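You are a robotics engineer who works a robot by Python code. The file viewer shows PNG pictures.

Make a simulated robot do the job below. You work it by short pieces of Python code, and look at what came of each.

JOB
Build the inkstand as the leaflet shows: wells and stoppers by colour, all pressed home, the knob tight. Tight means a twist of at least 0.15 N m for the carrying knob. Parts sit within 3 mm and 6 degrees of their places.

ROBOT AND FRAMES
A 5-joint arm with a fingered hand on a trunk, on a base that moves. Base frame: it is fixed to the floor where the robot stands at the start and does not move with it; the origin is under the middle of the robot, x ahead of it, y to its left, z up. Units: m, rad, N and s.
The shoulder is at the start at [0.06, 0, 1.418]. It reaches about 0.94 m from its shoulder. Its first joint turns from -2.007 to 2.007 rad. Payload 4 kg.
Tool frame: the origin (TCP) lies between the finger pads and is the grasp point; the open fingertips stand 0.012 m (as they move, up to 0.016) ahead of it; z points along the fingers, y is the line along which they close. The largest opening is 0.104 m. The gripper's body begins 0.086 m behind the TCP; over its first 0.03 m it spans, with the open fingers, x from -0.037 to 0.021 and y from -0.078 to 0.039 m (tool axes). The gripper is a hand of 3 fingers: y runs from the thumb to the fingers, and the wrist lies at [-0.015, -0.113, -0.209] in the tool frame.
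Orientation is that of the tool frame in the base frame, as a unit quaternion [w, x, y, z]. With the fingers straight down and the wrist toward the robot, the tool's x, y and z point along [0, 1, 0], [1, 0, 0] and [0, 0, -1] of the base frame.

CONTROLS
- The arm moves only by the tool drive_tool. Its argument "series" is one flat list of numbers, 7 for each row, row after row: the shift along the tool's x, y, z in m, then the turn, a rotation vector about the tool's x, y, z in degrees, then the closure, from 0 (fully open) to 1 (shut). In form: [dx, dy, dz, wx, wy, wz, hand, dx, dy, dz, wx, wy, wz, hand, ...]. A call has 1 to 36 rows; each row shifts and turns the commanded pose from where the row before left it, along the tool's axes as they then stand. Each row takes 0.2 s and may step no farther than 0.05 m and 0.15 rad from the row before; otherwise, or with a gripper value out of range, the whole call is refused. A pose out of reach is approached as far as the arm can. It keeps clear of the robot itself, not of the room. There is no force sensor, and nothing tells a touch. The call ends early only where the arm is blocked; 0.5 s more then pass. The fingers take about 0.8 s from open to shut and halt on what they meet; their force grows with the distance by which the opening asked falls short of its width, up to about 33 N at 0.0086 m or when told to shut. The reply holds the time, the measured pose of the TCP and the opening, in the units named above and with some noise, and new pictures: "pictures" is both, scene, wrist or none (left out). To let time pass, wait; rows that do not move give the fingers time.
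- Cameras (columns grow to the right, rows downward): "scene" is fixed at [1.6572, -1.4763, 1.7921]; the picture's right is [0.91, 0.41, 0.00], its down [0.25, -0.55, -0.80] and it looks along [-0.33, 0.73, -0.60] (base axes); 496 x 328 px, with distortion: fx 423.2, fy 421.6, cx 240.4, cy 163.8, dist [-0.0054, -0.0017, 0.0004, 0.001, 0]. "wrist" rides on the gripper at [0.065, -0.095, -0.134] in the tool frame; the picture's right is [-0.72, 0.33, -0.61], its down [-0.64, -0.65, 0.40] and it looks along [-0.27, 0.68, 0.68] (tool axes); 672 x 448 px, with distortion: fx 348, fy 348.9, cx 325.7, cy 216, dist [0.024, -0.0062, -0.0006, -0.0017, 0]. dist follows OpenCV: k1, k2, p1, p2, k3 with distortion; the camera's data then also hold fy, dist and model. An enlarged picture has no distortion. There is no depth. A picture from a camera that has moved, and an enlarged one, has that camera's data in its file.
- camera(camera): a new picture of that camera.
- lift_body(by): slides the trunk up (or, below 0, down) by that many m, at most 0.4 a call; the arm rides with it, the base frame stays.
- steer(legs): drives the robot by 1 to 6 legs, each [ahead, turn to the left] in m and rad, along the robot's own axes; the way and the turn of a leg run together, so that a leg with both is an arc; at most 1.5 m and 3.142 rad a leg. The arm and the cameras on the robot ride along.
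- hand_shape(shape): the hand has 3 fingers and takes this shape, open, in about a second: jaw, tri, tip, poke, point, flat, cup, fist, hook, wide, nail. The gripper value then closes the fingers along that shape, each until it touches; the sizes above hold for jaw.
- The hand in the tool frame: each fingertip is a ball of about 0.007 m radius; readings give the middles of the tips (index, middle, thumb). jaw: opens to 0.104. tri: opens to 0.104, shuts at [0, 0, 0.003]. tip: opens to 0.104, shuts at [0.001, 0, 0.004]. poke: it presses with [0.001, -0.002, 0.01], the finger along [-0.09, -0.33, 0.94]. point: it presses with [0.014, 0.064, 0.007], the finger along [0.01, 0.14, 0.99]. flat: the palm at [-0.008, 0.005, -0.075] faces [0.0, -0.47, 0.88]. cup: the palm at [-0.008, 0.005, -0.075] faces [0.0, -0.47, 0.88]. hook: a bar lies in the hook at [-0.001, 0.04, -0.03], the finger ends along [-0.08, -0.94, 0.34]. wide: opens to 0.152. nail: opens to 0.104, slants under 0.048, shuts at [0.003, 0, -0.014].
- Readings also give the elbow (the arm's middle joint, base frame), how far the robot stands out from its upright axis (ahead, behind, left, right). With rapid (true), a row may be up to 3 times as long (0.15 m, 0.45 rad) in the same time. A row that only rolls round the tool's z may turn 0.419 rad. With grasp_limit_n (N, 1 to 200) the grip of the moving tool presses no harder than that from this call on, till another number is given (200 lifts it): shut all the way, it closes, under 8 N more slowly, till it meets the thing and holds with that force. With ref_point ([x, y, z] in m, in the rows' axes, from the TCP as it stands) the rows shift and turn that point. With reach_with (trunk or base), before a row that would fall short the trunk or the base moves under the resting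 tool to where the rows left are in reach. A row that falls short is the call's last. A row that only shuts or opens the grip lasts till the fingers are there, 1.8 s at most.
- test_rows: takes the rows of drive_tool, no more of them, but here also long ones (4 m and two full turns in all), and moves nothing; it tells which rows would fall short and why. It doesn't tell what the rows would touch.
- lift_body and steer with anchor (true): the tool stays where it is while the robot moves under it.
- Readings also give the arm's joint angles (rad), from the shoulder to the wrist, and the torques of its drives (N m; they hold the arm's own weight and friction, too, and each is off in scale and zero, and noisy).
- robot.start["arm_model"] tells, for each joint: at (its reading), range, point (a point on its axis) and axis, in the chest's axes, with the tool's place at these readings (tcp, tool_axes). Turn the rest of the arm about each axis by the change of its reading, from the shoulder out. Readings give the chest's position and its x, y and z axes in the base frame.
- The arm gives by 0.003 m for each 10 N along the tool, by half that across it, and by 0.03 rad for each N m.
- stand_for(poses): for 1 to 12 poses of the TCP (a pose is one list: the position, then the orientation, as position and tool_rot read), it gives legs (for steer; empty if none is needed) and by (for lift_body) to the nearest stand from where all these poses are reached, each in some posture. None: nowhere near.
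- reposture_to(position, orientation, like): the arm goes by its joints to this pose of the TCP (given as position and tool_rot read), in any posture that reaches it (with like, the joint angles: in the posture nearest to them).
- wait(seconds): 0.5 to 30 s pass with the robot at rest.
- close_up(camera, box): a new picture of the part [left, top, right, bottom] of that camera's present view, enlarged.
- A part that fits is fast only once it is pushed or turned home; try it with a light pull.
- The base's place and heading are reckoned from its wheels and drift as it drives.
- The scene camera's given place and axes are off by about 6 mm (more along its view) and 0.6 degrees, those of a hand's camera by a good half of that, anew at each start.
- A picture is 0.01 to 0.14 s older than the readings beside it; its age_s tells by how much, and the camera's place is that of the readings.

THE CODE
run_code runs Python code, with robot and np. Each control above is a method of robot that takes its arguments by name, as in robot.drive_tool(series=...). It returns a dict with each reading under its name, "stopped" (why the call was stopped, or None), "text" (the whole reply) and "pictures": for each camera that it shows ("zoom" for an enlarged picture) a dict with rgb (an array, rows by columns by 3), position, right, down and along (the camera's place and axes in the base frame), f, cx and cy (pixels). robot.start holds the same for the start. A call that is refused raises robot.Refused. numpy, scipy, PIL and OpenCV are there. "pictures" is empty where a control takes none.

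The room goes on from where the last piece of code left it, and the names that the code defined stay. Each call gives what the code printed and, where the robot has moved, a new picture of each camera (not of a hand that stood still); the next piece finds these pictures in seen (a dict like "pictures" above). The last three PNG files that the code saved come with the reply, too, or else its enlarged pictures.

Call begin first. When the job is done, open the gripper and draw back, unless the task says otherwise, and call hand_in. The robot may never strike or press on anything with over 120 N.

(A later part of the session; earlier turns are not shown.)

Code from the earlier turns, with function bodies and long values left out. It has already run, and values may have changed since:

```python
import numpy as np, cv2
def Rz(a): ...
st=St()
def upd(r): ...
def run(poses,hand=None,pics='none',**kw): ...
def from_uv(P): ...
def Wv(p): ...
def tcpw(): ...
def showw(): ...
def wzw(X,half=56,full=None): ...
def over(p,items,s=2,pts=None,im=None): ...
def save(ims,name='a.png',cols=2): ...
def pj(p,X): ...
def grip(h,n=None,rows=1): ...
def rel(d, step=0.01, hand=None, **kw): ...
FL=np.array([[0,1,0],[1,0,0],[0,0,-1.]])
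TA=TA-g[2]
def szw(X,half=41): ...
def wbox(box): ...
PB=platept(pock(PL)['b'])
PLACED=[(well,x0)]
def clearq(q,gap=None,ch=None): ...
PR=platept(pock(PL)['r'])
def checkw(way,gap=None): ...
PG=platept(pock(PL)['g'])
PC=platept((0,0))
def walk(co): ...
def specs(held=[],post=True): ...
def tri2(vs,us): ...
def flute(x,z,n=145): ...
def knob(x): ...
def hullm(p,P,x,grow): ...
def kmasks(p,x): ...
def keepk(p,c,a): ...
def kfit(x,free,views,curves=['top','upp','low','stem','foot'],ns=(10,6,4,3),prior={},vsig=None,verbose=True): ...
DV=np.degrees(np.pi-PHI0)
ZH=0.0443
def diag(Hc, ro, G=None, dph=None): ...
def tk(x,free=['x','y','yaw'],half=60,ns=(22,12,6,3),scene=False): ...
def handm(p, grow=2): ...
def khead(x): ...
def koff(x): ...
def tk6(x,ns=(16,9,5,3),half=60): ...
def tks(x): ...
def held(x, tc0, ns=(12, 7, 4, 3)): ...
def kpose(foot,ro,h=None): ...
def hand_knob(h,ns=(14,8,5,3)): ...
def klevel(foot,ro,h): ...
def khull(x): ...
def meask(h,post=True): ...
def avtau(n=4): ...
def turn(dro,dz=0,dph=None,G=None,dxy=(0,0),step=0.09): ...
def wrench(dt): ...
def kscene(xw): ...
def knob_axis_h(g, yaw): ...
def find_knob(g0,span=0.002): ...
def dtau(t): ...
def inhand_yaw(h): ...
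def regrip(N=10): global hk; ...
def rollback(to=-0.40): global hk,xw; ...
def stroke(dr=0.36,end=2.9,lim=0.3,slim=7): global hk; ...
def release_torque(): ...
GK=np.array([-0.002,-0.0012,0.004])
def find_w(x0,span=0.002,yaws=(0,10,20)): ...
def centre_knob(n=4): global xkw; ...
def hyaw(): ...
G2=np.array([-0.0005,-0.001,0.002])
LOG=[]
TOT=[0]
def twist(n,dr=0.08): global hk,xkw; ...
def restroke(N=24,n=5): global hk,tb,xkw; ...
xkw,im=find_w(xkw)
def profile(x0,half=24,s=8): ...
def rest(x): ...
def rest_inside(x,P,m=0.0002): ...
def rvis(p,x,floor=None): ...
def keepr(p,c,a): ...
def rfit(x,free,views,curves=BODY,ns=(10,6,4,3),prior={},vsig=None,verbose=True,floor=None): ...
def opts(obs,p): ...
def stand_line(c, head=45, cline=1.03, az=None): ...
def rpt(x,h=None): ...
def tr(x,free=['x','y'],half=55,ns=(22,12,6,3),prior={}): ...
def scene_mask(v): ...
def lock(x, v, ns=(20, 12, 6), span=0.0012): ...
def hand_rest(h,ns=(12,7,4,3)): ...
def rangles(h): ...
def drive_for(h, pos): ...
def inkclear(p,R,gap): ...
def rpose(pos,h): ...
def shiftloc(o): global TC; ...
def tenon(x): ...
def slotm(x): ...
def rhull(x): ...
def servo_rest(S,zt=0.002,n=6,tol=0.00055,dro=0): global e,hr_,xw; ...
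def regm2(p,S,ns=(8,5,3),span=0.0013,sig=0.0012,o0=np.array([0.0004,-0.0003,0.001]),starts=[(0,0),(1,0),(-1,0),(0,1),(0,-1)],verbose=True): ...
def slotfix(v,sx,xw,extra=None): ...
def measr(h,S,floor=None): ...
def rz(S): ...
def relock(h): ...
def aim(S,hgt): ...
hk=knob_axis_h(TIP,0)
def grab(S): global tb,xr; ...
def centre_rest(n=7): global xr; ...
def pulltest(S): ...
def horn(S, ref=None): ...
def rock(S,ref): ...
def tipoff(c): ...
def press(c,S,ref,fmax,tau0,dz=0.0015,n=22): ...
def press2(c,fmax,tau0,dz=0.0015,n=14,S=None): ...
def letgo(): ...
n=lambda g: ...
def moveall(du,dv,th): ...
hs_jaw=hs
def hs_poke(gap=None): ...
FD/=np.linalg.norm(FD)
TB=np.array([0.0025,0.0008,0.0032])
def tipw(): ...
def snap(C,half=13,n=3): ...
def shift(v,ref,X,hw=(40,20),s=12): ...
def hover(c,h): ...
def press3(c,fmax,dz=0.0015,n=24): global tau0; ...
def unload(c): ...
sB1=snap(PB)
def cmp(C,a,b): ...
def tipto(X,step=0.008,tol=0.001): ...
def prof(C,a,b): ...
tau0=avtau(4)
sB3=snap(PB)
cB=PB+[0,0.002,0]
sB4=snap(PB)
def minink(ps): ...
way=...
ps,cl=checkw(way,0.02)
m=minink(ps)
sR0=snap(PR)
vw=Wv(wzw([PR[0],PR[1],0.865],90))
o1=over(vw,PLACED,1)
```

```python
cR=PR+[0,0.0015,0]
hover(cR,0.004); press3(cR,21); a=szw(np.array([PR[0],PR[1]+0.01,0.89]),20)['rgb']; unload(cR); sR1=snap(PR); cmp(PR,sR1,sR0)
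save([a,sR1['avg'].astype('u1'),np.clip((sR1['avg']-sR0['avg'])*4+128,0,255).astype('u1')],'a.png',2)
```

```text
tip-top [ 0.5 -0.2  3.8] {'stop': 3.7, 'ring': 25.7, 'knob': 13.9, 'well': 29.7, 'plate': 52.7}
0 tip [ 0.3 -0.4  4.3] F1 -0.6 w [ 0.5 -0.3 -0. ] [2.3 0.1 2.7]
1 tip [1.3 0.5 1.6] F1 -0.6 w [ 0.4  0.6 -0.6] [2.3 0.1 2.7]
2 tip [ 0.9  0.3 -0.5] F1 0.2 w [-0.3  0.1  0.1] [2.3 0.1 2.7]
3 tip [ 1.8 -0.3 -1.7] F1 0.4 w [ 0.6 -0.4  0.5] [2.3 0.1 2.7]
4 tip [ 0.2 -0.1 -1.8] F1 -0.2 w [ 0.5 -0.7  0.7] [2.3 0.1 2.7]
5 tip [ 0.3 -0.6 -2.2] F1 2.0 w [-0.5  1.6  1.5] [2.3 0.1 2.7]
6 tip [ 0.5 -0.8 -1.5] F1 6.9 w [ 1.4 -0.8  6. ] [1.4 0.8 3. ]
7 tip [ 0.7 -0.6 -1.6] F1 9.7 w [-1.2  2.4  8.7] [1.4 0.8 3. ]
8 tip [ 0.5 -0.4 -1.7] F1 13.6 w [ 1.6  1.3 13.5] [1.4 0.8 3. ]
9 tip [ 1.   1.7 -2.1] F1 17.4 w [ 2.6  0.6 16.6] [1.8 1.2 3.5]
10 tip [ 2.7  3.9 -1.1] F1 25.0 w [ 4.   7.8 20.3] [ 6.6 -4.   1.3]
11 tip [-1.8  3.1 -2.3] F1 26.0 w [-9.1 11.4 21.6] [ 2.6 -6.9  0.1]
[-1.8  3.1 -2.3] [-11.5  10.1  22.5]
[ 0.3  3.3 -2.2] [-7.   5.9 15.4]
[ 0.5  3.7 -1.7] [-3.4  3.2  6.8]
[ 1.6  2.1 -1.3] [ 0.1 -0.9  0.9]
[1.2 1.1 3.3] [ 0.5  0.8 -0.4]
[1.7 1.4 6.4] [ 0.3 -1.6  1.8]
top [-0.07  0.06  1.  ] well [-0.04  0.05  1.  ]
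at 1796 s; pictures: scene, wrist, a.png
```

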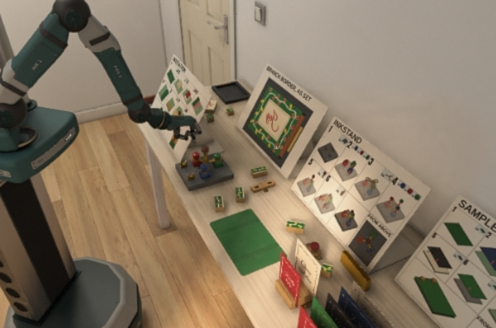

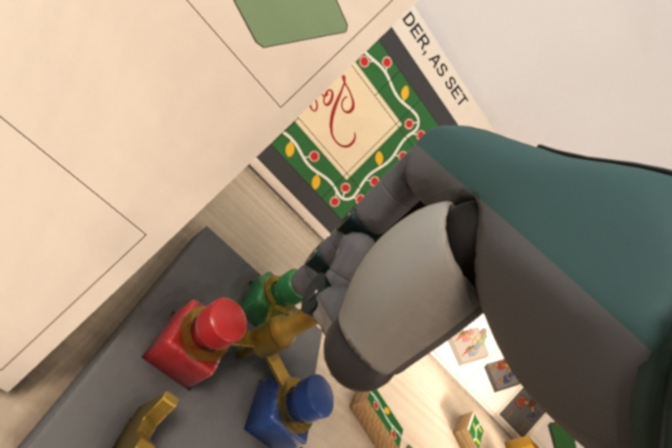

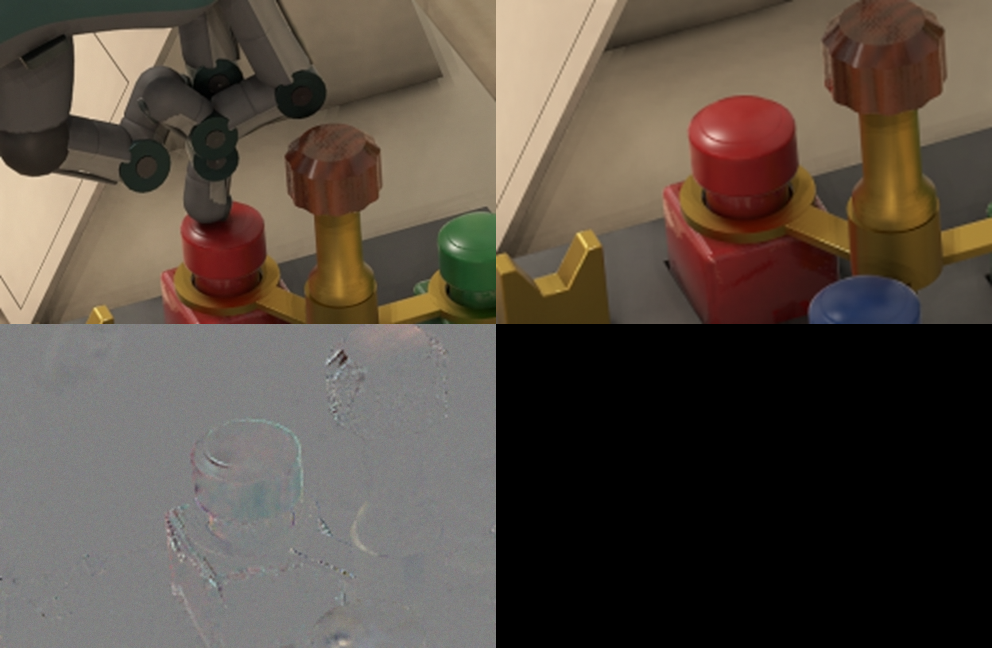

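```python
cR=PR+[0,0.0015,0]
hover(cR,0.004); press3(cR,14.5); unload(cR); sR2=snap(PR); cmp(PR,sR2,sR0)
way=[diag([0.63,0.06,0.96],-0.12,TB,-18)[0],diag([0.72,0.02,1.0],0.0,TB,10)[0]]
ps,cl=checkw(way,0.02); m=minink(ps); print(m); assert cl[0]>0.025 and m['knob']>15
run(ps); upd(robot.hand_shape(shape='point')); st.hand=0.0; grip(0.0,200); print(st.tips); showw()
a=profile(0.003,30); save([a],'a.png',1); save([szw(tcpw()[0]+[0,0.02,0.04],28)['rgb']],'b.png',1)
```

```text
tip-top [-0.8  0.1  4.3] {'stop': 4.2, 'ring': 26.2, 'knob': 15.1, 'well': 30.2, 'plate': 53.2}
0 tip [-0.6  0.1  3.1] F1 -0.3 w [ 0.3 -0.5  0.3] [2.3 1.4 3. ]
1 tip [ 0.2  0.6 -0.8] F1 -0.3 w [-0.2 -0.8  0.8] [2.3 1.4 3. ]
2 tip [ 0.7 -0.9 -2.1] F1 -0.2 w [-0.2  0.1  0.1] [2.3 1.4 3. ]
3 tip [ 0.4 -0.1 -1.4] F1 3.0 w [0.1 0.2 2. ] [2.3 1.4 3. ]
4 tip [ 0.3 -0.1 -1.5] F1 5.9 w [ 0.8 -0.6  6.1] [2.3 1.4 3. ]
5 tip [ 0.3  0.3 -1.3] F1 7.0 w [1.3 1.3 6.9] [2.3 1.4 3. ]
6 tip [ 0.4  0.3 -1.7] F1 12.0 w [ 0.8  3.  10.4] [ 2.4 -0.1  3.4]
7 tip [ 0.5  0.7 -1.8] F1 14.5 w [-0.4  3.3 13.2] [ 2.4 -1.5  3. ]
8 tip [ 0.2  0.4 -1.4] F1 17.4 w [-1.   2.3 16. ] [ 0.9 -1.1  2.7]
[ 0.3  0.3 -1.4] [-1.3  1.7 17.1]
[-0.2 -0.1 -2.6] [-1.6  0.1 10.1]
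[-0.6  1.7 -2. ] [-0.3 -0.8  1.4]
[-0.7  0.9  2.9] [-0.  -1.1  1.5]
[-0.1  0.2  6.9] [ 0.8 -0.5  0.6]
top [-0.06  0.06  1.  ] well [-0.04  0.04  1.  ]
clear [0.0631 0.1333]
{'stop': 62.9, 'ring': 84.5, 'knob': 40.8, 'well': 88.4, 'plate': 111.3}
[[ 0.0137  0.0628  0.0007]
 [-0.0103 -0.007  -0.057 ]
 [ 0.018   0.0317 -0.0276]]
tcp [0.7229 0.0186 1.0039] yaw_y 71.62 z [-0.0543 -0.1567 -0.9862] q [-0.45   0.384  2.101  0.18   0.005] gap 0.0962 tau [  0.12 -14.57  -8.17  -0.77   0.08] chest z 1.1859
at 1823 s; pictures: scene, wrist, a.png, b.png
```

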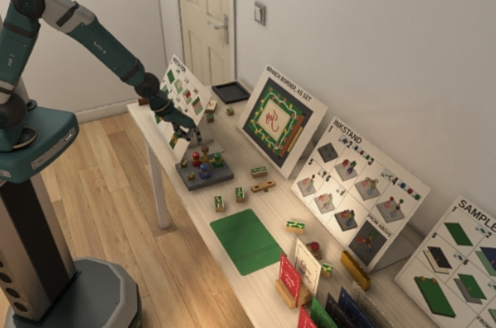

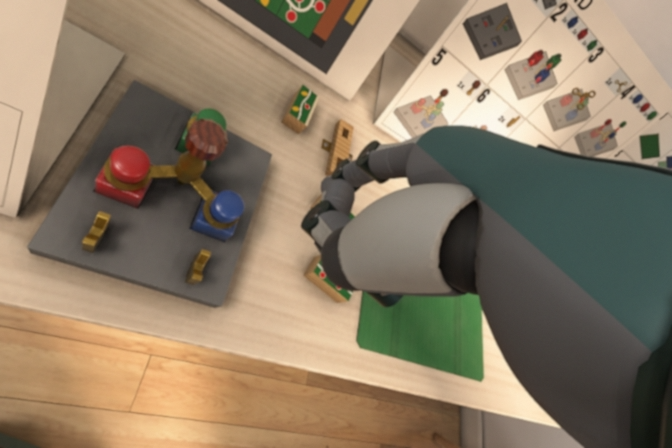

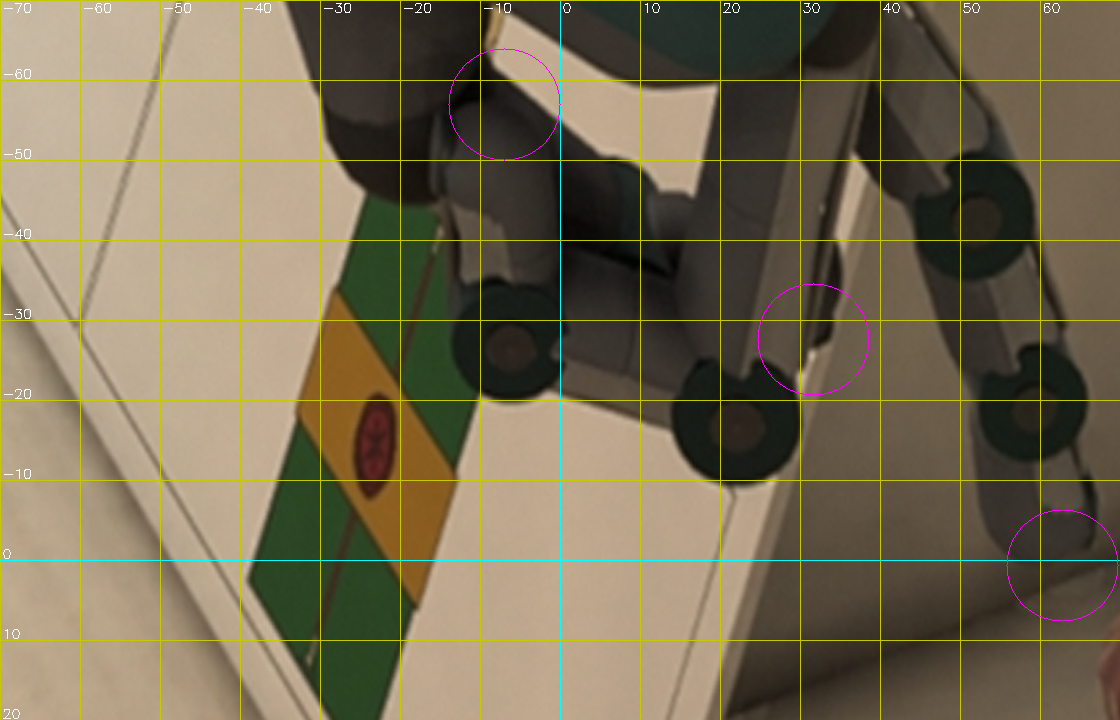

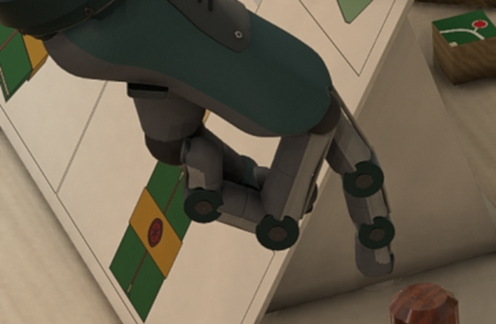

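```python
def hs_point(gap=None):
    S=[]
    def ch(pts):
        for (a,ra),(b,rb) in zip(pts[:-1],pts[1:]):
            for s in (0,1/3,2/3): S.append((np.array(a)*(1-s)+np.array(b)*s,ra*(1-s)+rb*s))
        S.append((np.array(pts[-1][0],float),pts[-1][1]))
    ch([((13.7,62.8,0.7),7.5),((12.5,60,-16),8.5),((11,53,-39),10),((7,32,-80),13)])
    ch([((-10.3,-7,-57),8),((-11,-10,-39),10),((-11,18,-29),11),((-11,32,-80),12)])
    ch([((18,31.7,-27.6),9),((16,10,-35),11),((10,-20,-48),15),((0,-33,-80),18)])
    ch([((-3,15,-88),24),((-5,-20,-105),27),((-12,-50,-122),28),((-15,-62,-140),34),((-15,-85,-170),40),((-15,-113,-209),43)])
    ch([((10,-70,-145),15),((68,-100,-142),22)])
    return np.array([a for a,_ in S])/1000,np.array([r for _,r in S])/1000
hs=hs_point; TB=np.array([0.0137,0.0628,0.0007]); FD2=np.array([6.7,30.8,80.7]); FD2/=np.linalg.norm(FD2)
for ro in (-0.4,-0.2,0.0,0.2,0.4):
    for d in (22,27,32,37):
        try:
            wy,R,q=diag([PG[0],PG[1],0.8794],ro,TB,d); print(ro,d,q.round(2),(R@FD2).round(2),inkclear(wy[0],R,0)['knob'],np.round(clearq(q,0.02),3))
        except Exception as e: print(ro,d,e)
p,R=tcpw(); C,r=hs(0); P=C@R.T+p
ims=[]
for v in (Wv(wbox((200,80,560,320))),szw(p+[0,0.02,0.04],28)):
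    v['off']=np.zeros(3) if not ims else np.array([0.0009,-0.0002,0.0016]); im=v['rgb'].copy(); uv=pj(v,P[:30])
    for a,X,rr in zip(uv,P,r): cv2.circle(im,tuple(int(k) for k in a),int(rr*v['f']/np.linalg.norm(X-v['position'])),(255,255,0),1)
    ims.append(im)
save(ims,'a.png',1)
```

```text
-0.4 22 [-0.59  0.86  1.54  0.48 -0.4 ] [ 0.03 -0.03 -1.  ] -4.8 [ 0.077 30.     0.069]
-0.4 27 [-0.59  0.9   1.43  0.63 -0.4 ] [ 0.02 -0.12 -0.99] -0.6 [ 0.079 31.     0.069]
-0.4 32 [-0.59  0.96  1.31  0.79 -0.4 ] [ 0.   -0.2  -0.98] 3.8 [ 0.081 31.     0.069]
-0.4 37 [-0.59  1.03  1.17  0.95 -0.4 ] [-0.01 -0.29 -0.96] 8.4 [ 0.078 49.     0.069]
-0.2 22 [-0.6   0.85  1.57  0.46 -0.2 ] [-0.03 -0.02 -1.  ] -4.6 [ 0.078 23.     0.069]
-0.2 27 [-0.6   0.89  1.46  0.62 -0.2 ] [-0.04 -0.11 -0.99] -0.4 [ 0.079 24.     0.069]
-0.2 32 [-0.6   0.94  1.34  0.77 -0.2 ] [-0.06 -0.2  -0.98] 4.0 [ 0.076 49.     0.069]
-0.2 37 [-0.6   1.01  1.21  0.93 -0.2 ] [-0.07 -0.28 -0.96] 8.6 [ 0.066 49.     0.069]
0.0 22 [-0.6   0.84  1.59  0.45  0.  ] [-0.08 -0.01 -1.  ] -3.7 [ 0.073 24.     0.069]
0.0 27 [-0.6   0.88  1.49  0.6   0.  ] [-0.09 -0.09 -0.99] 0.6 [ 0.074 25.     0.069]
0.0 32 [-0.6   0.93  1.37  0.75  0.  ] [-0.11 -0.18 -0.98] 5.0 [ 0.065 49.     0.069]
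0.0 37 [-0.6   0.99  1.24  0.91  0.  ] [-0.12 -0.26 -0.96] 8.9 [ 0.054 49.     0.069]
0.2 22 [-0.6   0.83  1.62  0.43  0.2 ] [-0.13  0.02 -0.99] -8.0 [ 0.067 25.     0.069]
0.2 27 [-0.6   0.87  1.51  0.58  0.2 ] [-0.14 -0.06 -0.99] -4.4 [ 0.065 49.     0.069]
0.2 32 [-0.6   0.91  1.4   0.74  0.2 ] [-0.16 -0.15 -0.98] -0.4 [ 0.053 49.     0.069]
0.2 37 [-0.6   0.97  1.27  0.89  0.2 ] [-0.17 -0.23 -0.96] 3.8 [ 0.042 49.     0.069]
0.4 22 [-0.61  0.82  1.64  0.42  0.4 ] [-0.17  0.06 -0.98] -11.0 [ 0.061 26.     0.069]
0.4 27 [-0.61  0.86  1.54  0.57  0.4 ] [-0.19 -0.03 -0.98] -8.2 [ 0.054 49.     0.069]
0.4 32 [-0.61  0.9   1.42  0.73  0.4 ] [-0.2  -0.11 -0.97] -4.5 [ 0.042 49.     0.069]
0.4 37 [-0.61  0.96  1.3   0.88  0.4 ] [-0.21 -0.19 -0.96] -0.3 [ 0.03  49.     0.069]
at 1823 s; pictures: a.png
```

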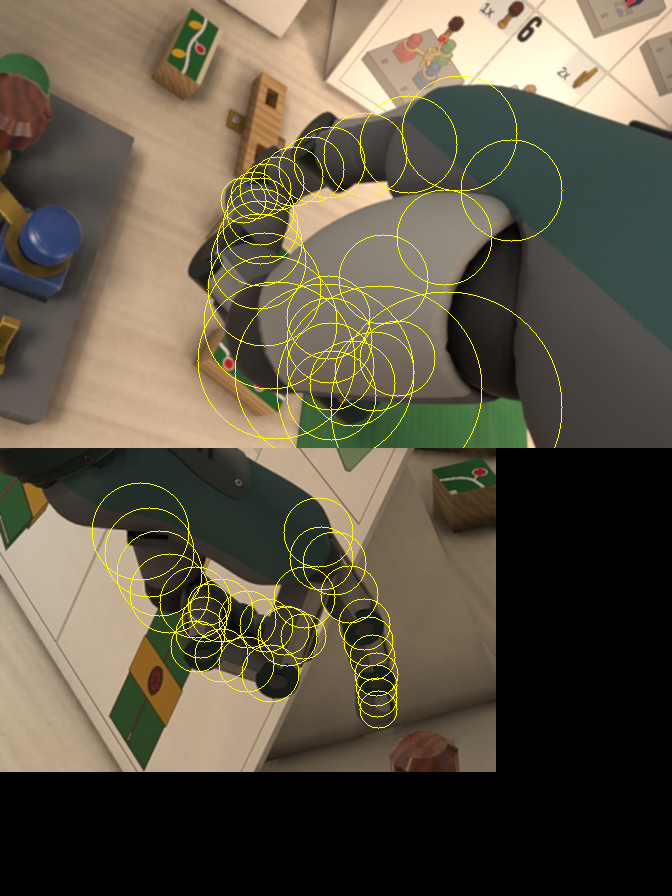

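```python
upd(robot.hand_shape(shape='jaw')); st.hand=0.0; hs=hs_jaw; grip(0.62,200); upd(robot.wait(seconds=0.5)); print(st.gap,st.tips); TB=st.tips[2].copy()
for ro in (-0.1,0.0,0.1):
    for d in (15,20,25,30):
        try:
            wy,R,q=diag([PG[0],PG[1],0.8794],ro,TB,d); print(ro,d,q.round(2),R[:,2].round(2),inkclear(wy[0],R,st.gap),np.round(clearq(q),3))
        except Exception as e: print(ro,d,e)
save([profile(0.0,30)],'a.png',1)
```

```text
0.0389 [[ 0.006   0.0256  0.0043]
 [-0.0113  0.0266  0.004 ]
 [ 0.0002 -0.0279  0.004 ]]
-0.1 15 [-0.63  1.04  1.28  0.43 -0.1 ] [ 0.02 -0.26 -0.96] {'stop': -0.9, 'ring': 21.1, 'knob': 19.0, 'well': 25.1, 'plate': 31.9} [ 0.018 49.     0.054]
-0.1 20 [-0.63  1.1   1.17  0.58 -0.1 ] [ 0.01 -0.34 -0.94] {'stop': -1.0, 'ring': 21.0, 'knob': 21.3, 'well': 25.0, 'plate': 27.4} [ 0.01  49.     0.049]
-0.1 25 [-0.63  1.16  1.03  0.74 -0.1 ] [ 0.   -0.42 -0.91] {'stop': -1.2, 'ring': 20.8, 'knob': 23.5, 'well': 24.3, 'plate': 23.0} [ 0.004 49.     0.045]
-0.1 30 [-0.63  1.24  0.87  0.9  -0.1 ] [-0.01 -0.5  -0.87] {'stop': -1.3, 'ring': 20.7, 'knob': 25.3, 'well': 21.3, 'plate': 18.9} [ 0.002 49.     0.041]
0.0 15 [-0.62  1.04  1.29  0.43  0.  ] [-0.04 -0.26 -0.97] {'stop': -0.9, 'ring': 21.1, 'knob': 19.0, 'well': 25.1, 'plate': 32.2} [ 0.016 49.     0.054]
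0.0 20 [-0.62  1.09  1.18  0.58  0.  ] [-0.05 -0.34 -0.94] {'stop': -1.0, 'ring': 21.0, 'knob': 21.2, 'well': 25.0, 'plate': 27.6} [ 0.009 49.     0.05 ]
0.0 25 [-0.62  1.16  1.04  0.73  0.  ] [-0.06 -0.42 -0.91] {'stop': -1.2, 'ring': 20.8, 'knob': 23.4, 'well': 22.7, 'plate': 23.2} [ 0.005 49.     0.045]
0.0 30 [-0.62  1.24  0.89  0.89  0.  ] [-0.07 -0.49 -0.87] {'stop': -1.3, 'ring': 20.7, 'knob': 25.3, 'well': 19.6, 'plate': 19.0} [ 0.005 49.     0.041]
0.1 15 [-0.61  1.04  1.3   0.42  0.1 ] [-0.1  -0.24 -0.96] {'stop': -0.9, 'ring': 21.1, 'knob': 18.8, 'well': 25.1, 'plate': 31.7} [ 0.015 49.     0.054]
0.1 20 [-0.61  1.09  1.19  0.57  0.1 ] [-0.11 -0.33 -0.94] {'stop': -1.1, 'ring': 20.9, 'knob': 21.0, 'well': 24.1, 'plate': 27.2} [ 0.01  49.     0.049]
0.1 25 [-0.61  1.15  1.06  0.72  0.1 ] [-0.12 -0.41 -0.91] {'stop': -1.2, 'ring': 20.8, 'knob': 23.2, 'well': 20.9, 'plate': 22.9} [ 0.008 49.     0.045]
0.1 30 [-0.61  1.23  0.9   0.89  0.1 ] [-0.14 -0.48 -0.87] {'stop': -1.3, 'ring': 20.7, 'knob': 25.2, 'well': 17.9, 'plate': 18.8} [ 0.01  49.     0.041]
at 1826 s; pictures: scene, wrist, a.png
```

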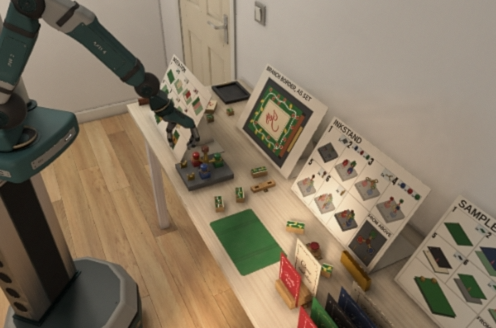

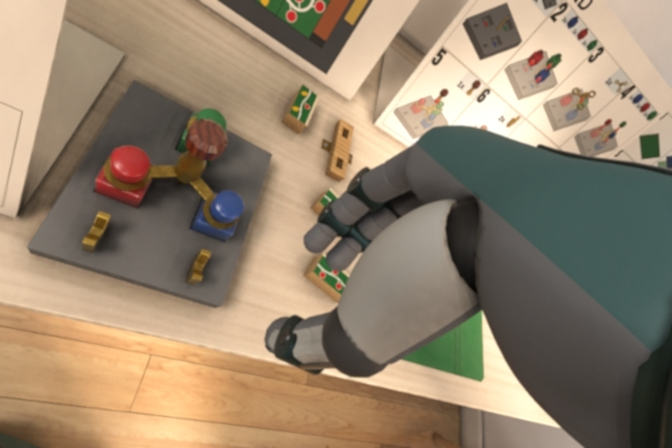

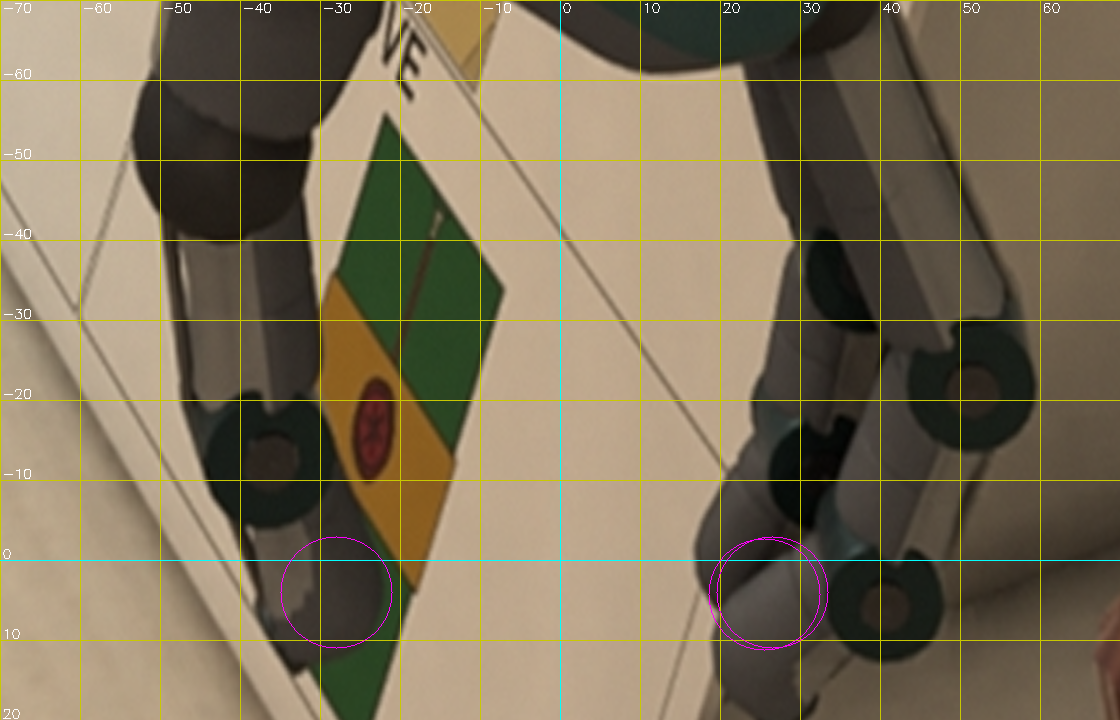

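```python
for ro in (-0.25,-0.1,0.0):
    for d in (3,7,11):
        wy,R,q=diag([PG[0],PG[1],0.8794],ro,TB,d); print(ro,d,q.round(2),R[:,2].round(2),inkclear(wy[0],R,st.gap),np.round(clearq(q),3))
way=[diag([0.73,0.10,0.98],-0.1,TB,7)[0],diag([0.70,0.175,0.96],-0.1,TB,7)[0],diag([PG[0]+0.005,PG[1]+0.004,0.925],-0.1,TB,7)[0]]
ps,cl=checkw(way); o=from_uv([0,0,0])[0]; print(min(inkclear(Rz(-TA)@(p-o),Rz(-TA)@R,st.gap)['knob'] for p,R in ps))
```

```text
-0.25 3 [-0.65  0.95  1.51  0.08 -0.25] [ 0.14 -0.05 -0.99] {'stop': -0.7, 'ring': 21.3, 'knob': 10.9, 'well': 25.3, 'plate': 41.8} [ 0.041 49.     0.064]
-0.25 7 [-0.65  0.98  1.44  0.2  -0.25] [ 0.13 -0.12 -0.98] {'stop': -0.7, 'ring': 21.3, 'knob': 14.1, 'well': 25.3, 'plate': 38.2} [ 0.036 49.     0.06 ]
-0.25 11 [-0.65  1.01  1.36  0.31 -0.25] [ 0.13 -0.19 -0.97] {'stop': -0.8, 'ring': 21.2, 'knob': 17.1, 'well': 25.2, 'plate': 34.6} [ 0.03  49.     0.057]
-0.1 3 [-0.63  0.95  1.51  0.08 -0.1 ] [ 0.05 -0.06 -1.  ] {'stop': -0.6, 'ring': 21.4, 'knob': 10.8, 'well': 25.4, 'plate': 43.0} [ 0.037 49.     0.065]
-0.1 7 [-0.63  0.98  1.44  0.19 -0.1 ] [ 0.04 -0.13 -0.99] {'stop': -0.7, 'ring': 21.3, 'knob': 14.0, 'well': 25.3, 'plate': 39.3} [ 0.031 49.     0.061]
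-0.1 11 [-0.63  1.01  1.37  0.31 -0.1 ] [ 0.03 -0.19 -0.98] {'stop': -0.8, 'ring': 21.2, 'knob': 17.1, 'well': 25.2, 'plate': 35.5} [ 0.025 49.     0.058]
0.0 3 [-0.62  0.95  1.52  0.07  0.  ] [-0.01 -0.05 -1.  ] {'stop': -0.7, 'ring': 21.3, 'knob': 10.5, 'well': 25.3, 'plate': 43.5} [ 0.034 49.     0.066]
0.0 7 [-0.62  0.98  1.45  0.19  0.  ] [-0.02 -0.12 -0.99] {'stop': -0.7, 'ring': 21.3, 'knob': 13.8, 'well': 25.3, 'plate': 39.7} [ 0.028 49.     0.062]
0.0 11 [-0.62  1.01  1.37  0.31  0.  ] [-0.03 -0.19 -0.98] {'stop': -0.8, 'ring': 21.2, 'knob': 16.9, 'well': 25.2, 'plate': 35.9} [ 0.022 49.     0.058]
clear [0.0502 0.1069]
28.1
at 1826 s; pictures: none, as the robot has not moved
```

```python
sG0=snap(PG)
run(ps); upd(robot.wait(seconds=0.6))
def hover(c,h):
    for k in range(4):
        e=np.array([c[0],c[1],0.8814+h])-tipw()
        if k and np.hypot(e[0],e[1])<0.001 and abs(e[2])<0.002: break
        rel(e*(1 if np.linalg.norm(e)>0.004 else 0.7),0.008); upd(robot.wait(seconds=0.5))
    print('tip-top',((tipw()-[c[0],c[1],0.8814])*1000).round(1),inkclear(*tcpw(),st.gap),clearq(st.q))
hover(PG,0.010)
vw=Wv(wzw([PG[0],PG[1],0.875],90)); vw['off']=np.zeros(3); o1=over(vw,PLACED,1)
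save([o1,szw(np.array([PG[0],PG[1],0.885]),20)['rgb']],'a.png',1)
```

```text
tip-top [ 0.3 -0.9 11.6] {'stop': 12.9, 'ring': 34.9, 'knob': 14.9, 'well': 38.9, 'plate': 52.2} (np.float64(0.03734353635109996), 49, np.float64(0.07304695060465316))
at 1832 s; pictures: scene, wrist, a.png
```

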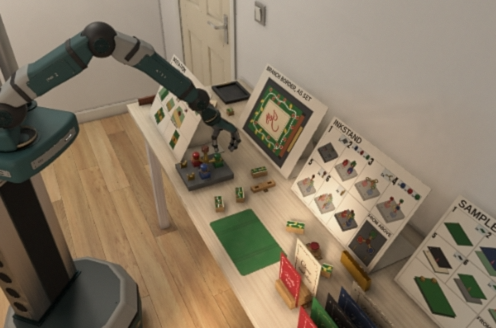

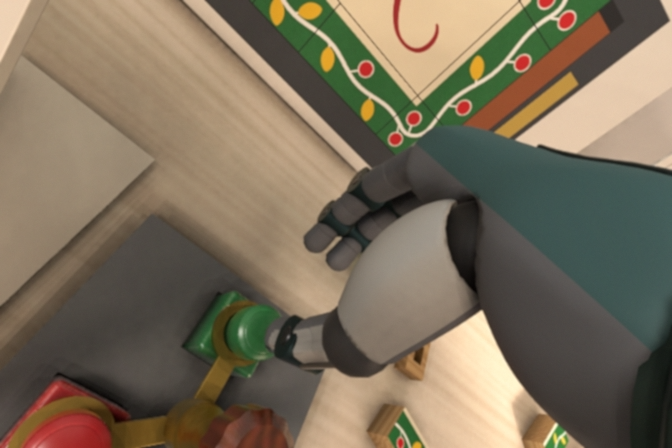

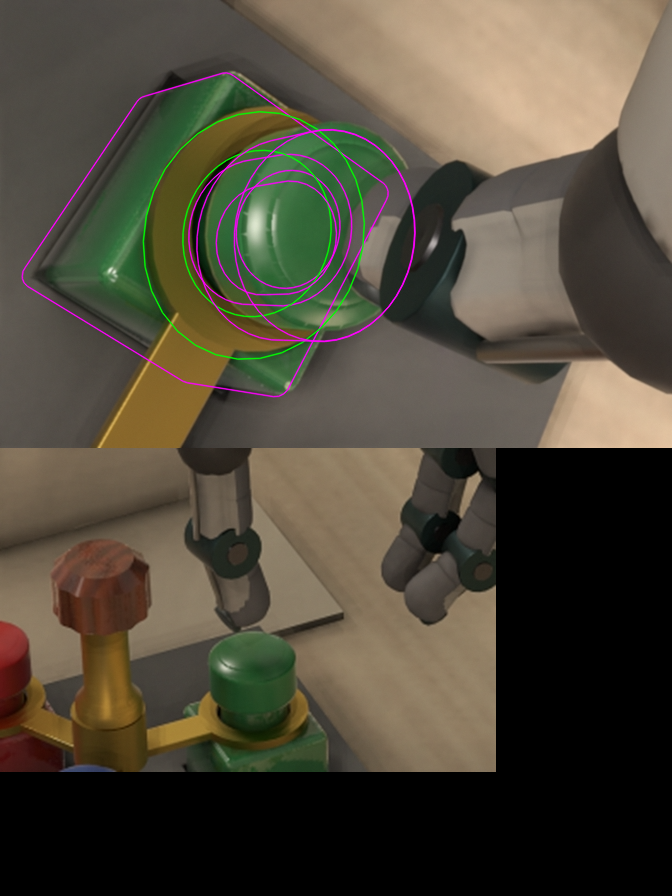

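```python
cG=PG+[0,0.0035,0]
hover(cG,0.006); press3(cG,18.5); a=szw(np.array([PG[0],PG[1],0.885]),20)['rgb']
def unload(c,back=-0.005):
    for i in range(9):
        w=wrench(avtau(2)-tau0); e=tipw()-[c[0],c[1],0.8814]
        print((e*1000).round(1),w[:3].round(1))
        if e[2]>0.007: break
        rel([0,0,0.004],0.004)
    rel([0.004,back,0.04],0.01); upd(robot.wait(seconds=0.5))
unload(cG,0.003); sG1=snap(PG); cmp(PG,sG1,sG0)
save([a,sG1['avg'].astype('u1'),np.clip((sG1['avg']-sG0['avg'])*4+128,0,255).astype('u1')],'a.png',2)
```

```text
tip-top [0.8 0.  5.2] {'stop': 6.5, 'ring': 28.5, 'knob': 18.5, 'well': 32.5, 'plate': 45.8} (np.float64(0.03041859363505285), 49, np.float64(0.06759506221128586))
0 tip [-0.3  1.7  3.9] F1 0.0 w [ 0.2 -0.2  0.2] [ 6.  25.6  4.3]
1 tip [0.6 0.3 2.5] F1 0.2 w [-0.1 -0.   0.1] [ 6.  25.6  4.3]
2 tip [-0.9  0.4  0.5] F1 -0.7 w [-0.2 -0.1  0.1] [ 6.  25.6  4.3]
3 tip [ 0.3  0.4 -0.3] F1 2.7 w [-0.2 -0.1  2.7] [ 6.  25.6  4.3]
4 tip [-0.9  0.9 -0.6] F1 4.3 w [0.7 0.1 5.2] [ 6.  25.6  4.3]
5 tip [-1.1  1.  -0.2] F1 8.6 w [ 0.7 -0.9  9.5] [ 6.  25.6  4.3]
6 tip [ 0.6 -1.4 -1.8] F1 10.7 w [ 1.2 -0.7 12.1] [ 6.  25.6  4.3]
7 tip [ 0.6 -1.4 -1.9] F1 13.1 w [ 2.1 -1.9 14.5] [ 6.  25.6  4.3]
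8 tip [ 1.1 -1.1 -0.7] F1 15.7 w [ 0.3 -1.6 16.5] [ 6.  25.6  4.3]
9 tip [0.5 1.6 0.3] F1 18.4 w [ 0.5 -3.9 21.1] [ 6.  25.6  4.3]
[0.5 1.2 0.2] [ 0.5 -4.  20.5]
[ 0.1 -0.6 -2. ] [ 0.8 -4.6 12.3]
[ 0.6  1.1 -0.4] [ 0.4 -2.8  5.8]
[-0.6  0.8  1.6] [-0.4  0.   0.3]
[-0.9  0.6  5.8] [ 0.1  0.1 -0.3]
[ 0.3 -0.9  8.3] [-0.5 -0.3  0.7]
top [ 0.01 -0.01  1.  ] well [0.01 0.03 1.  ]
at 1855 s; pictures: scene, wrist, a.png
```

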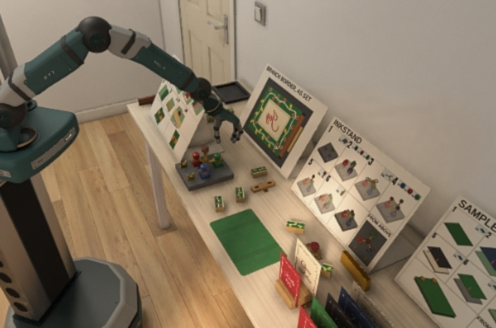

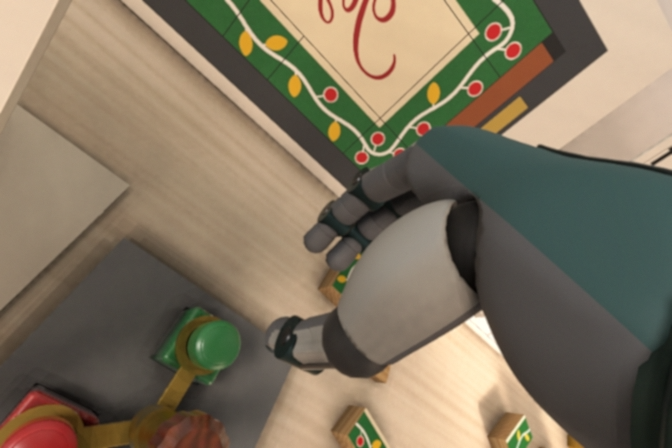

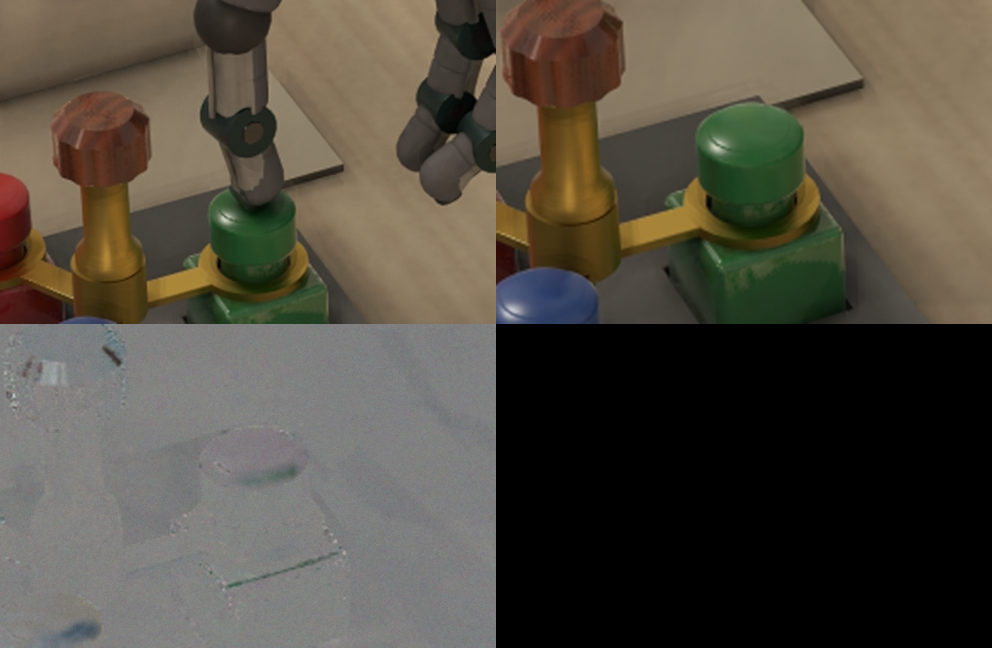

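```python
import types
fs=[(v.__code__.co_filename,k) for k,v in list(globals().items()) if isinstance(v,types.FunctionType) and v.__code__.co_filename.startswith('code')]
fs.sort(key=lambda a:int(''.join(c for c in a[0] if c.isdigit()) or 0)); print([(a[4:],b) for a,b in fs][-75:])
```

```text
[('160', 'tks'), ('161', 'held'), ('163', 'kpose'), ('164', 'hand_knob'), ('164', 'klevel'), ('164', 'khull'), ('164', 'meask'), ('166', 'avtau'), ('168', 'turn'), ('168', 'wrench'), ('168', 'kscene'), ('170', 'knob_axis_h'), ('170', 'find_knob'), ('171', 'dtau'), ('171', 'inhand_yaw'), ('171', 'regrip'), ('171', 'rollback'), ('174', 'stroke'), ('177', 'release_torque'), ('178', 'find_w'), ('179', 'centre_knob'), ('180', 'hyaw'), ('188', 'twist'), ('188', 'restroke'), ('191', 'profile'), ('192', 'rest'), ('192', 'rest_inside'), ('192', 'rvis'), ('192', 'keepr'), ('192', 'rfit'), ('192', 'opts'), ('193', 'stand_line'), ('194', 'rpt'), ('197', 'tr'), ('201', 'scene_mask'), ('202', 'lock'), ('203', 'hand_rest'), ('203', 'rangles'), ('203', 'drive_for'), ('204', 'inkclear'), ('204', 'rpose'), ('204', 'shiftloc'), ('205', 'tenon'), ('205', 'slotm'), ('205', 'rhull'), ('206', 'servo_rest'), ('208', 'measr'), ('208', 'regm2'), ('208', 'slotfix'), ('213', 'rz'), ('217', 'relock'), ('226', 'aim'), ('229', 'grab'), ('230', 'centre_rest'), ('230', 'pulltest'), ('231', 'horn'), ('231', 'rock'), ('236', 'tipoff'), ('236', 'press'), ('237', 'press2'), ('241', 'letgo'), ('242', 'n'), ('244', 'moveall'), ('246', 'hs_poke'), ('248', 'tipw'), ('249', 'snap'), ('249', 'shift'), ('249', 'press3'), ('251', 'cmp'), ('252', 'tipto'), ('252', 'prof'), ('256', 'minink'), ('259', 'hs_point'), ('262', 'hover'), ('263', 'unload')]
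at 1855 s; pictures: none, as the robot has not moved
```

```python
print(hk,GK,FL,DV)
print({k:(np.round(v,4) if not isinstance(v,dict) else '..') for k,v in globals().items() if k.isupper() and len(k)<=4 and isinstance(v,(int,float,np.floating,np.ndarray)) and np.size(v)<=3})
```

```text
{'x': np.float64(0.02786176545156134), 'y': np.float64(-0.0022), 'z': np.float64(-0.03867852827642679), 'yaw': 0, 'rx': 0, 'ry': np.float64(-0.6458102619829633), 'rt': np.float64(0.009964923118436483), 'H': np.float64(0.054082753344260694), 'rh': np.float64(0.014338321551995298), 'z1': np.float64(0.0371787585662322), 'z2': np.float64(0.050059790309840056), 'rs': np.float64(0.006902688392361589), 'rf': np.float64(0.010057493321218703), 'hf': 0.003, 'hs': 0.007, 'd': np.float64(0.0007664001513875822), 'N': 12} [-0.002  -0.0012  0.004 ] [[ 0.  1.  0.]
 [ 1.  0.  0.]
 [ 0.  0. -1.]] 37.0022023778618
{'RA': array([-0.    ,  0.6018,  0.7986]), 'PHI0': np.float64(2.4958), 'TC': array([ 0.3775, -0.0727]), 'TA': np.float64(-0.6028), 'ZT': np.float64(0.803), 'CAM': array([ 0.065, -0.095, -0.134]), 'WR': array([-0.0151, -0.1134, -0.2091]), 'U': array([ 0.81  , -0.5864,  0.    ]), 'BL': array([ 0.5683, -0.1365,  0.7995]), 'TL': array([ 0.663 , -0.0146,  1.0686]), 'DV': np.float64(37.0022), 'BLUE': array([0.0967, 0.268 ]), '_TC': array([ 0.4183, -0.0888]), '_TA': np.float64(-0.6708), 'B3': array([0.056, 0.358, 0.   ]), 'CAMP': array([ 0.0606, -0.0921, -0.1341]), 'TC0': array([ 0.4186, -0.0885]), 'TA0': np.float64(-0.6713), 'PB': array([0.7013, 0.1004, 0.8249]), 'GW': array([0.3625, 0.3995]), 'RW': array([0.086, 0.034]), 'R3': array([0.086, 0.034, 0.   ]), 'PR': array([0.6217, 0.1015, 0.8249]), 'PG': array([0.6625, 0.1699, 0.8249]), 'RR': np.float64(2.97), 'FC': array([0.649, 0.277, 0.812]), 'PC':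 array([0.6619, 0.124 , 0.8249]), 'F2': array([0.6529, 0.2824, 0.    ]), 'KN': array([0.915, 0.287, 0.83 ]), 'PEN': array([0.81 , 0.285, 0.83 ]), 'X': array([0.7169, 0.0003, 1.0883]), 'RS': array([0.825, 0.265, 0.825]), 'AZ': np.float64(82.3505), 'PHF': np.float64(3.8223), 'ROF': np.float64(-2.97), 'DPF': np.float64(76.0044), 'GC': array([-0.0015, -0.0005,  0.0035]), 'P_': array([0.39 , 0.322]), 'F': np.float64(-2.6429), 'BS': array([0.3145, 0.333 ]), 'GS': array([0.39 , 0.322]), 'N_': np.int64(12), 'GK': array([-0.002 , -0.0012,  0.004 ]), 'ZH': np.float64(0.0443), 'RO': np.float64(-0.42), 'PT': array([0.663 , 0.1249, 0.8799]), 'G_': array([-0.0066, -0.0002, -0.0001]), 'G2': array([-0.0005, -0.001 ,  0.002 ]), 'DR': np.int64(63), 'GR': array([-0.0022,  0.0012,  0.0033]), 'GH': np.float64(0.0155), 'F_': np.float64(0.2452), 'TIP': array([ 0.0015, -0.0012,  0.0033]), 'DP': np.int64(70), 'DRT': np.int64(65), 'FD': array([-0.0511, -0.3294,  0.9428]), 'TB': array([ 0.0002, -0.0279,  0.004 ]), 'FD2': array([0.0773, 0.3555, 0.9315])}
at 1855 s; pictures: none, as the robot has not moved
```

```python
np.set_printoptions(linewidth=200,suppress=True)
print(np.round(np.array(LOG),2)); print(TOT, {k:round(float(v),4) for k,v in xkw.items()})
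for ro in (-0.4,-0.2,0,0.2,0.5,0.8):
    wy,R,q=diag([PC[0],PC[1],0.8672+ZH],ro,G2,12); print(ro,q.round(2),R[:,2].round(2),inkclear(wy[0],R,0.04),np.round(clearq(q,0.04),3))
```

```text
[[ -5.11  -5.11   0.72  -1.63  -1.75  -0.02  -0.     0.22   0.05  -1.49  -1.2   -0.54   0.26]
 [ -6.84  -1.73  -1.28  -1.79   0.53  -0.02  -0.     0.28   1.01  -0.4   -0.74  -0.36   0.24]
 [-11.08  -4.24  -1.09  -2.24   0.79   0.02   0.     0.26   0.95  -0.44  -1.11  -0.39   0.24]
 [-11.35  -0.27  -5.63   1.43  -3.69   0.06   0.01   0.21   2.55  -0.63   0.61   0.43  -0.03]
 [-11.66  -0.31  -2.17   0.75  -3.1    0.04   0.01   0.2    1.09  -0.91   0.01   0.13   0.11]
 [-11.68  -0.02  -5.67   0.64  -3.77   0.01   0.     0.27   2.7   -1.05   0.32   0.13   0.04]
 [-11.68  -0.    -4.31  -0.97  -0.17   0.04   0.01   0.28   2.26  -0.13  -0.29   0.01   0.1 ]
 [-12.3   -0.63   1.04  -1.83   2.39   0.     0.     0.22  -0.07   0.3   -0.78  -0.28   0.24]]
[np.float64(-12.303067567055582)] {'x': 0.6619, 'y': 0.1251, 'z': 0.8677, 'yaw': -0.3123, 'rx': 0.0, 'ry': 0.0, 'rt': 0.01, 'H': 0.0541, 'rh': 0.0143, 'z1': 0.0372, 'z2': 0.0501, 'rs': 0.0069, 'rf': 0.0101, 'hf': 0.003, 'hs': 0.007, 'd': 0.0008, 'N': 12.0}
-0.4 [-0.64  0.78  1.7   0.22 -0.4 ] [ 0.21 -0.19 -0.96] {'stop': 22.0, 'ring': 42.3, 'knob': 3.3, 'well': 45.7, 'plate': 68.7} [ 0.05  30.     0.091]
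-0.2 [-0.63  0.78  1.7   0.22 -0.2 ] [ 0.09 -0.21 -0.97] {'stop': 21.8, 'ring': 43.0, 'knob': 3.4, 'well': 46.8, 'plate': 69.8} [ 0.064 30.     0.092]
0 [-0.61  0.78  1.71  0.21  0.  ] [-0.03 -0.21 -0.98] {'stop': 22.1, 'ring': 43.6, 'knob': 3.4, 'well': 47.6, 'plate': 70.6} [ 0.077 31.     0.093]
0.2 [-0.6   0.78  1.73  0.2   0.2 ] [-0.15 -0.17 -0.97] {'stop': 22.4, 'ring': 44.1, 'knob': 3.4, 'well': 46.8, 'plate': 69.6} [0.076 0.    0.092]
0.5 [-0.58  0.77  1.76  0.18  0.5 ] [-0.31 -0.09 -0.95] {'stop': 22.9, 'ring': 44.2, 'knob': 3.1, 'well': 45.8, 'plate': 67.4} [0.07  0.    0.089]
0.8 [-0.57  0.76  1.79  0.15  0.8 ] [-0.43  0.04 -0.9 ] {'stop': 24.0, 'ring': 41.9, 'knob': 2.6, 'well': 44.1, 'plate': 64.7} [0.065 0.    0.087]
at 1855 s; pictures: none, as the robot has not moved
```

```python
grip(0.6,200); print(st.gap)
HK0=np.array([PC[0],PC[1],0.8672+ZH])
way=[diag([0.675,0.165,0.975],-0.1,G2,9)[0],diag(HK0+[0,0,0.05],0.25,G2,12)[0],diag(HK0+[0,0,0.028],0.25,G2,12)[0]]
ps,cl=checkw(way); o=from_uv([0,0,0])[0]; m=min(inkclear(Rz(-TA)@(p-o),Rz(-TA)@R,st.gap)['knob'] for p,R in ps); print(m,tcpw()[0],tipw()); assert cl[0]>0.03 and m>8
run(ps); upd(robot.wait(seconds=0.6))
vw=Wv(wzw(HK0,70)); vw['off']=np.zeros(3); xkw=dict(xkw,x=PC[0],y=PC[1],z=0.8672,yaw=xkw['yaw']-0.0201)
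save([over(vw,[(knob,xkw)],1),szw(HK0+[0,0,0.01],20)['rgb']],'a.png',1)
```

```text
0.0407
clear [0.0663 0.1192]
8.9 [0.6679 0.2054 0.9291] [0.6662 0.1772 0.9288]
at 1858 s; pictures: scene, wrist, a.png
```

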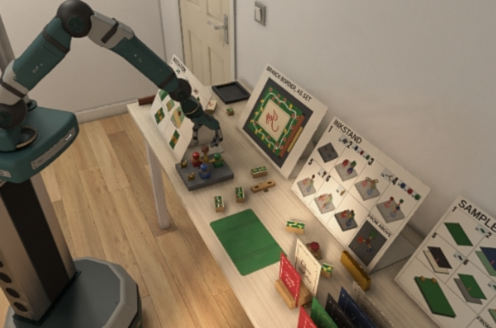

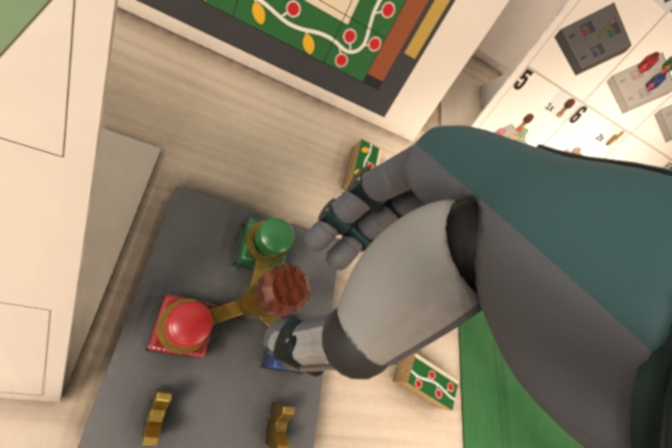

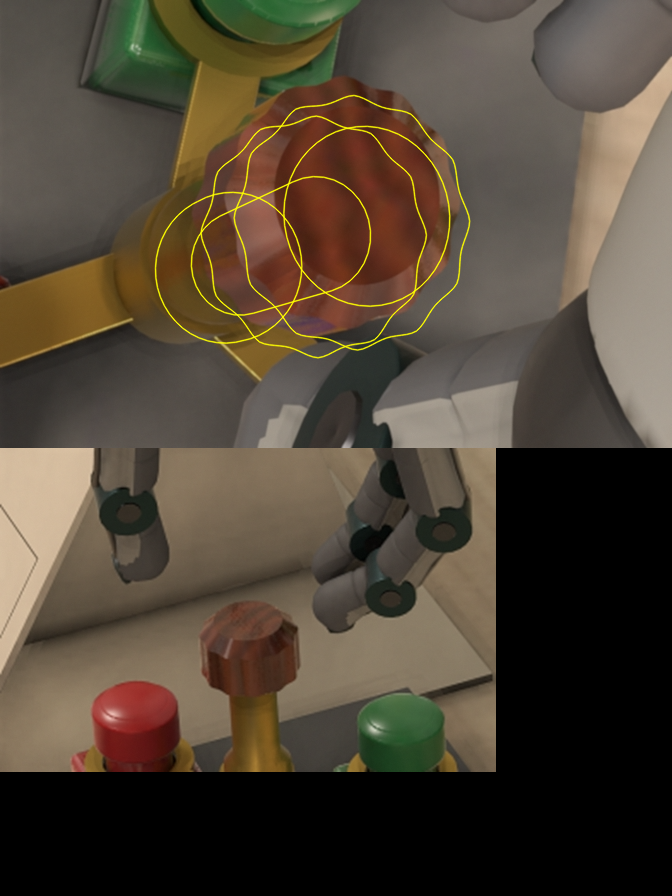

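```python
sK0=[snap(c) for c in (PB,PR,PG)]
rel([-0.0015,0.002,-0.014],0.005); upd(robot.wait(seconds=0.5)); rel([0,0,-0.011],0.004); upd(robot.wait(seconds=0.5))
xkw,im=find_w(dict(xkw,x=xkw['x']-0.0015,y=xkw['y']+0.002)); assert find_w.cost<0.15
centre_knob(5); xkw,im=find_w(xkw); Y0=xkw['yaw']
save([im,szw(HK0+[0,0,0.0],20)['rgb']],'a.png',1)
```

```text
knob [660.6 123.8 866.7] world yaw 11.1 head in tool [ 0.  -1.7  7.6] cost 0.03 n 290
   knob [661.3 125.7 868.1] world yaw 11.0 head in tool [-1.7  0.5 -0.7] cost 0.04 n 305
   knob [661.  125.2 867.1] world yaw 11.1 head in tool [ 0.5 -0.3  3.5] cost 0.04 n 333
   knob [660.8 125.  868. ] world yaw 11.1 head in tool [-1.4 -0.1  1.3] cost 0.04 n 308
   knob [661.5 125.1 868.1] world yaw 11.1 head in tool [-0.5 -1.   1.4] cost 0.04 n 302
   knob [661.5 125.1 868.1] world yaw 11.1 head in tool [-0.5 -1.   1.4] cost 0.04 n 302
at 1865 s; pictures: scene, wrist, a.png
```

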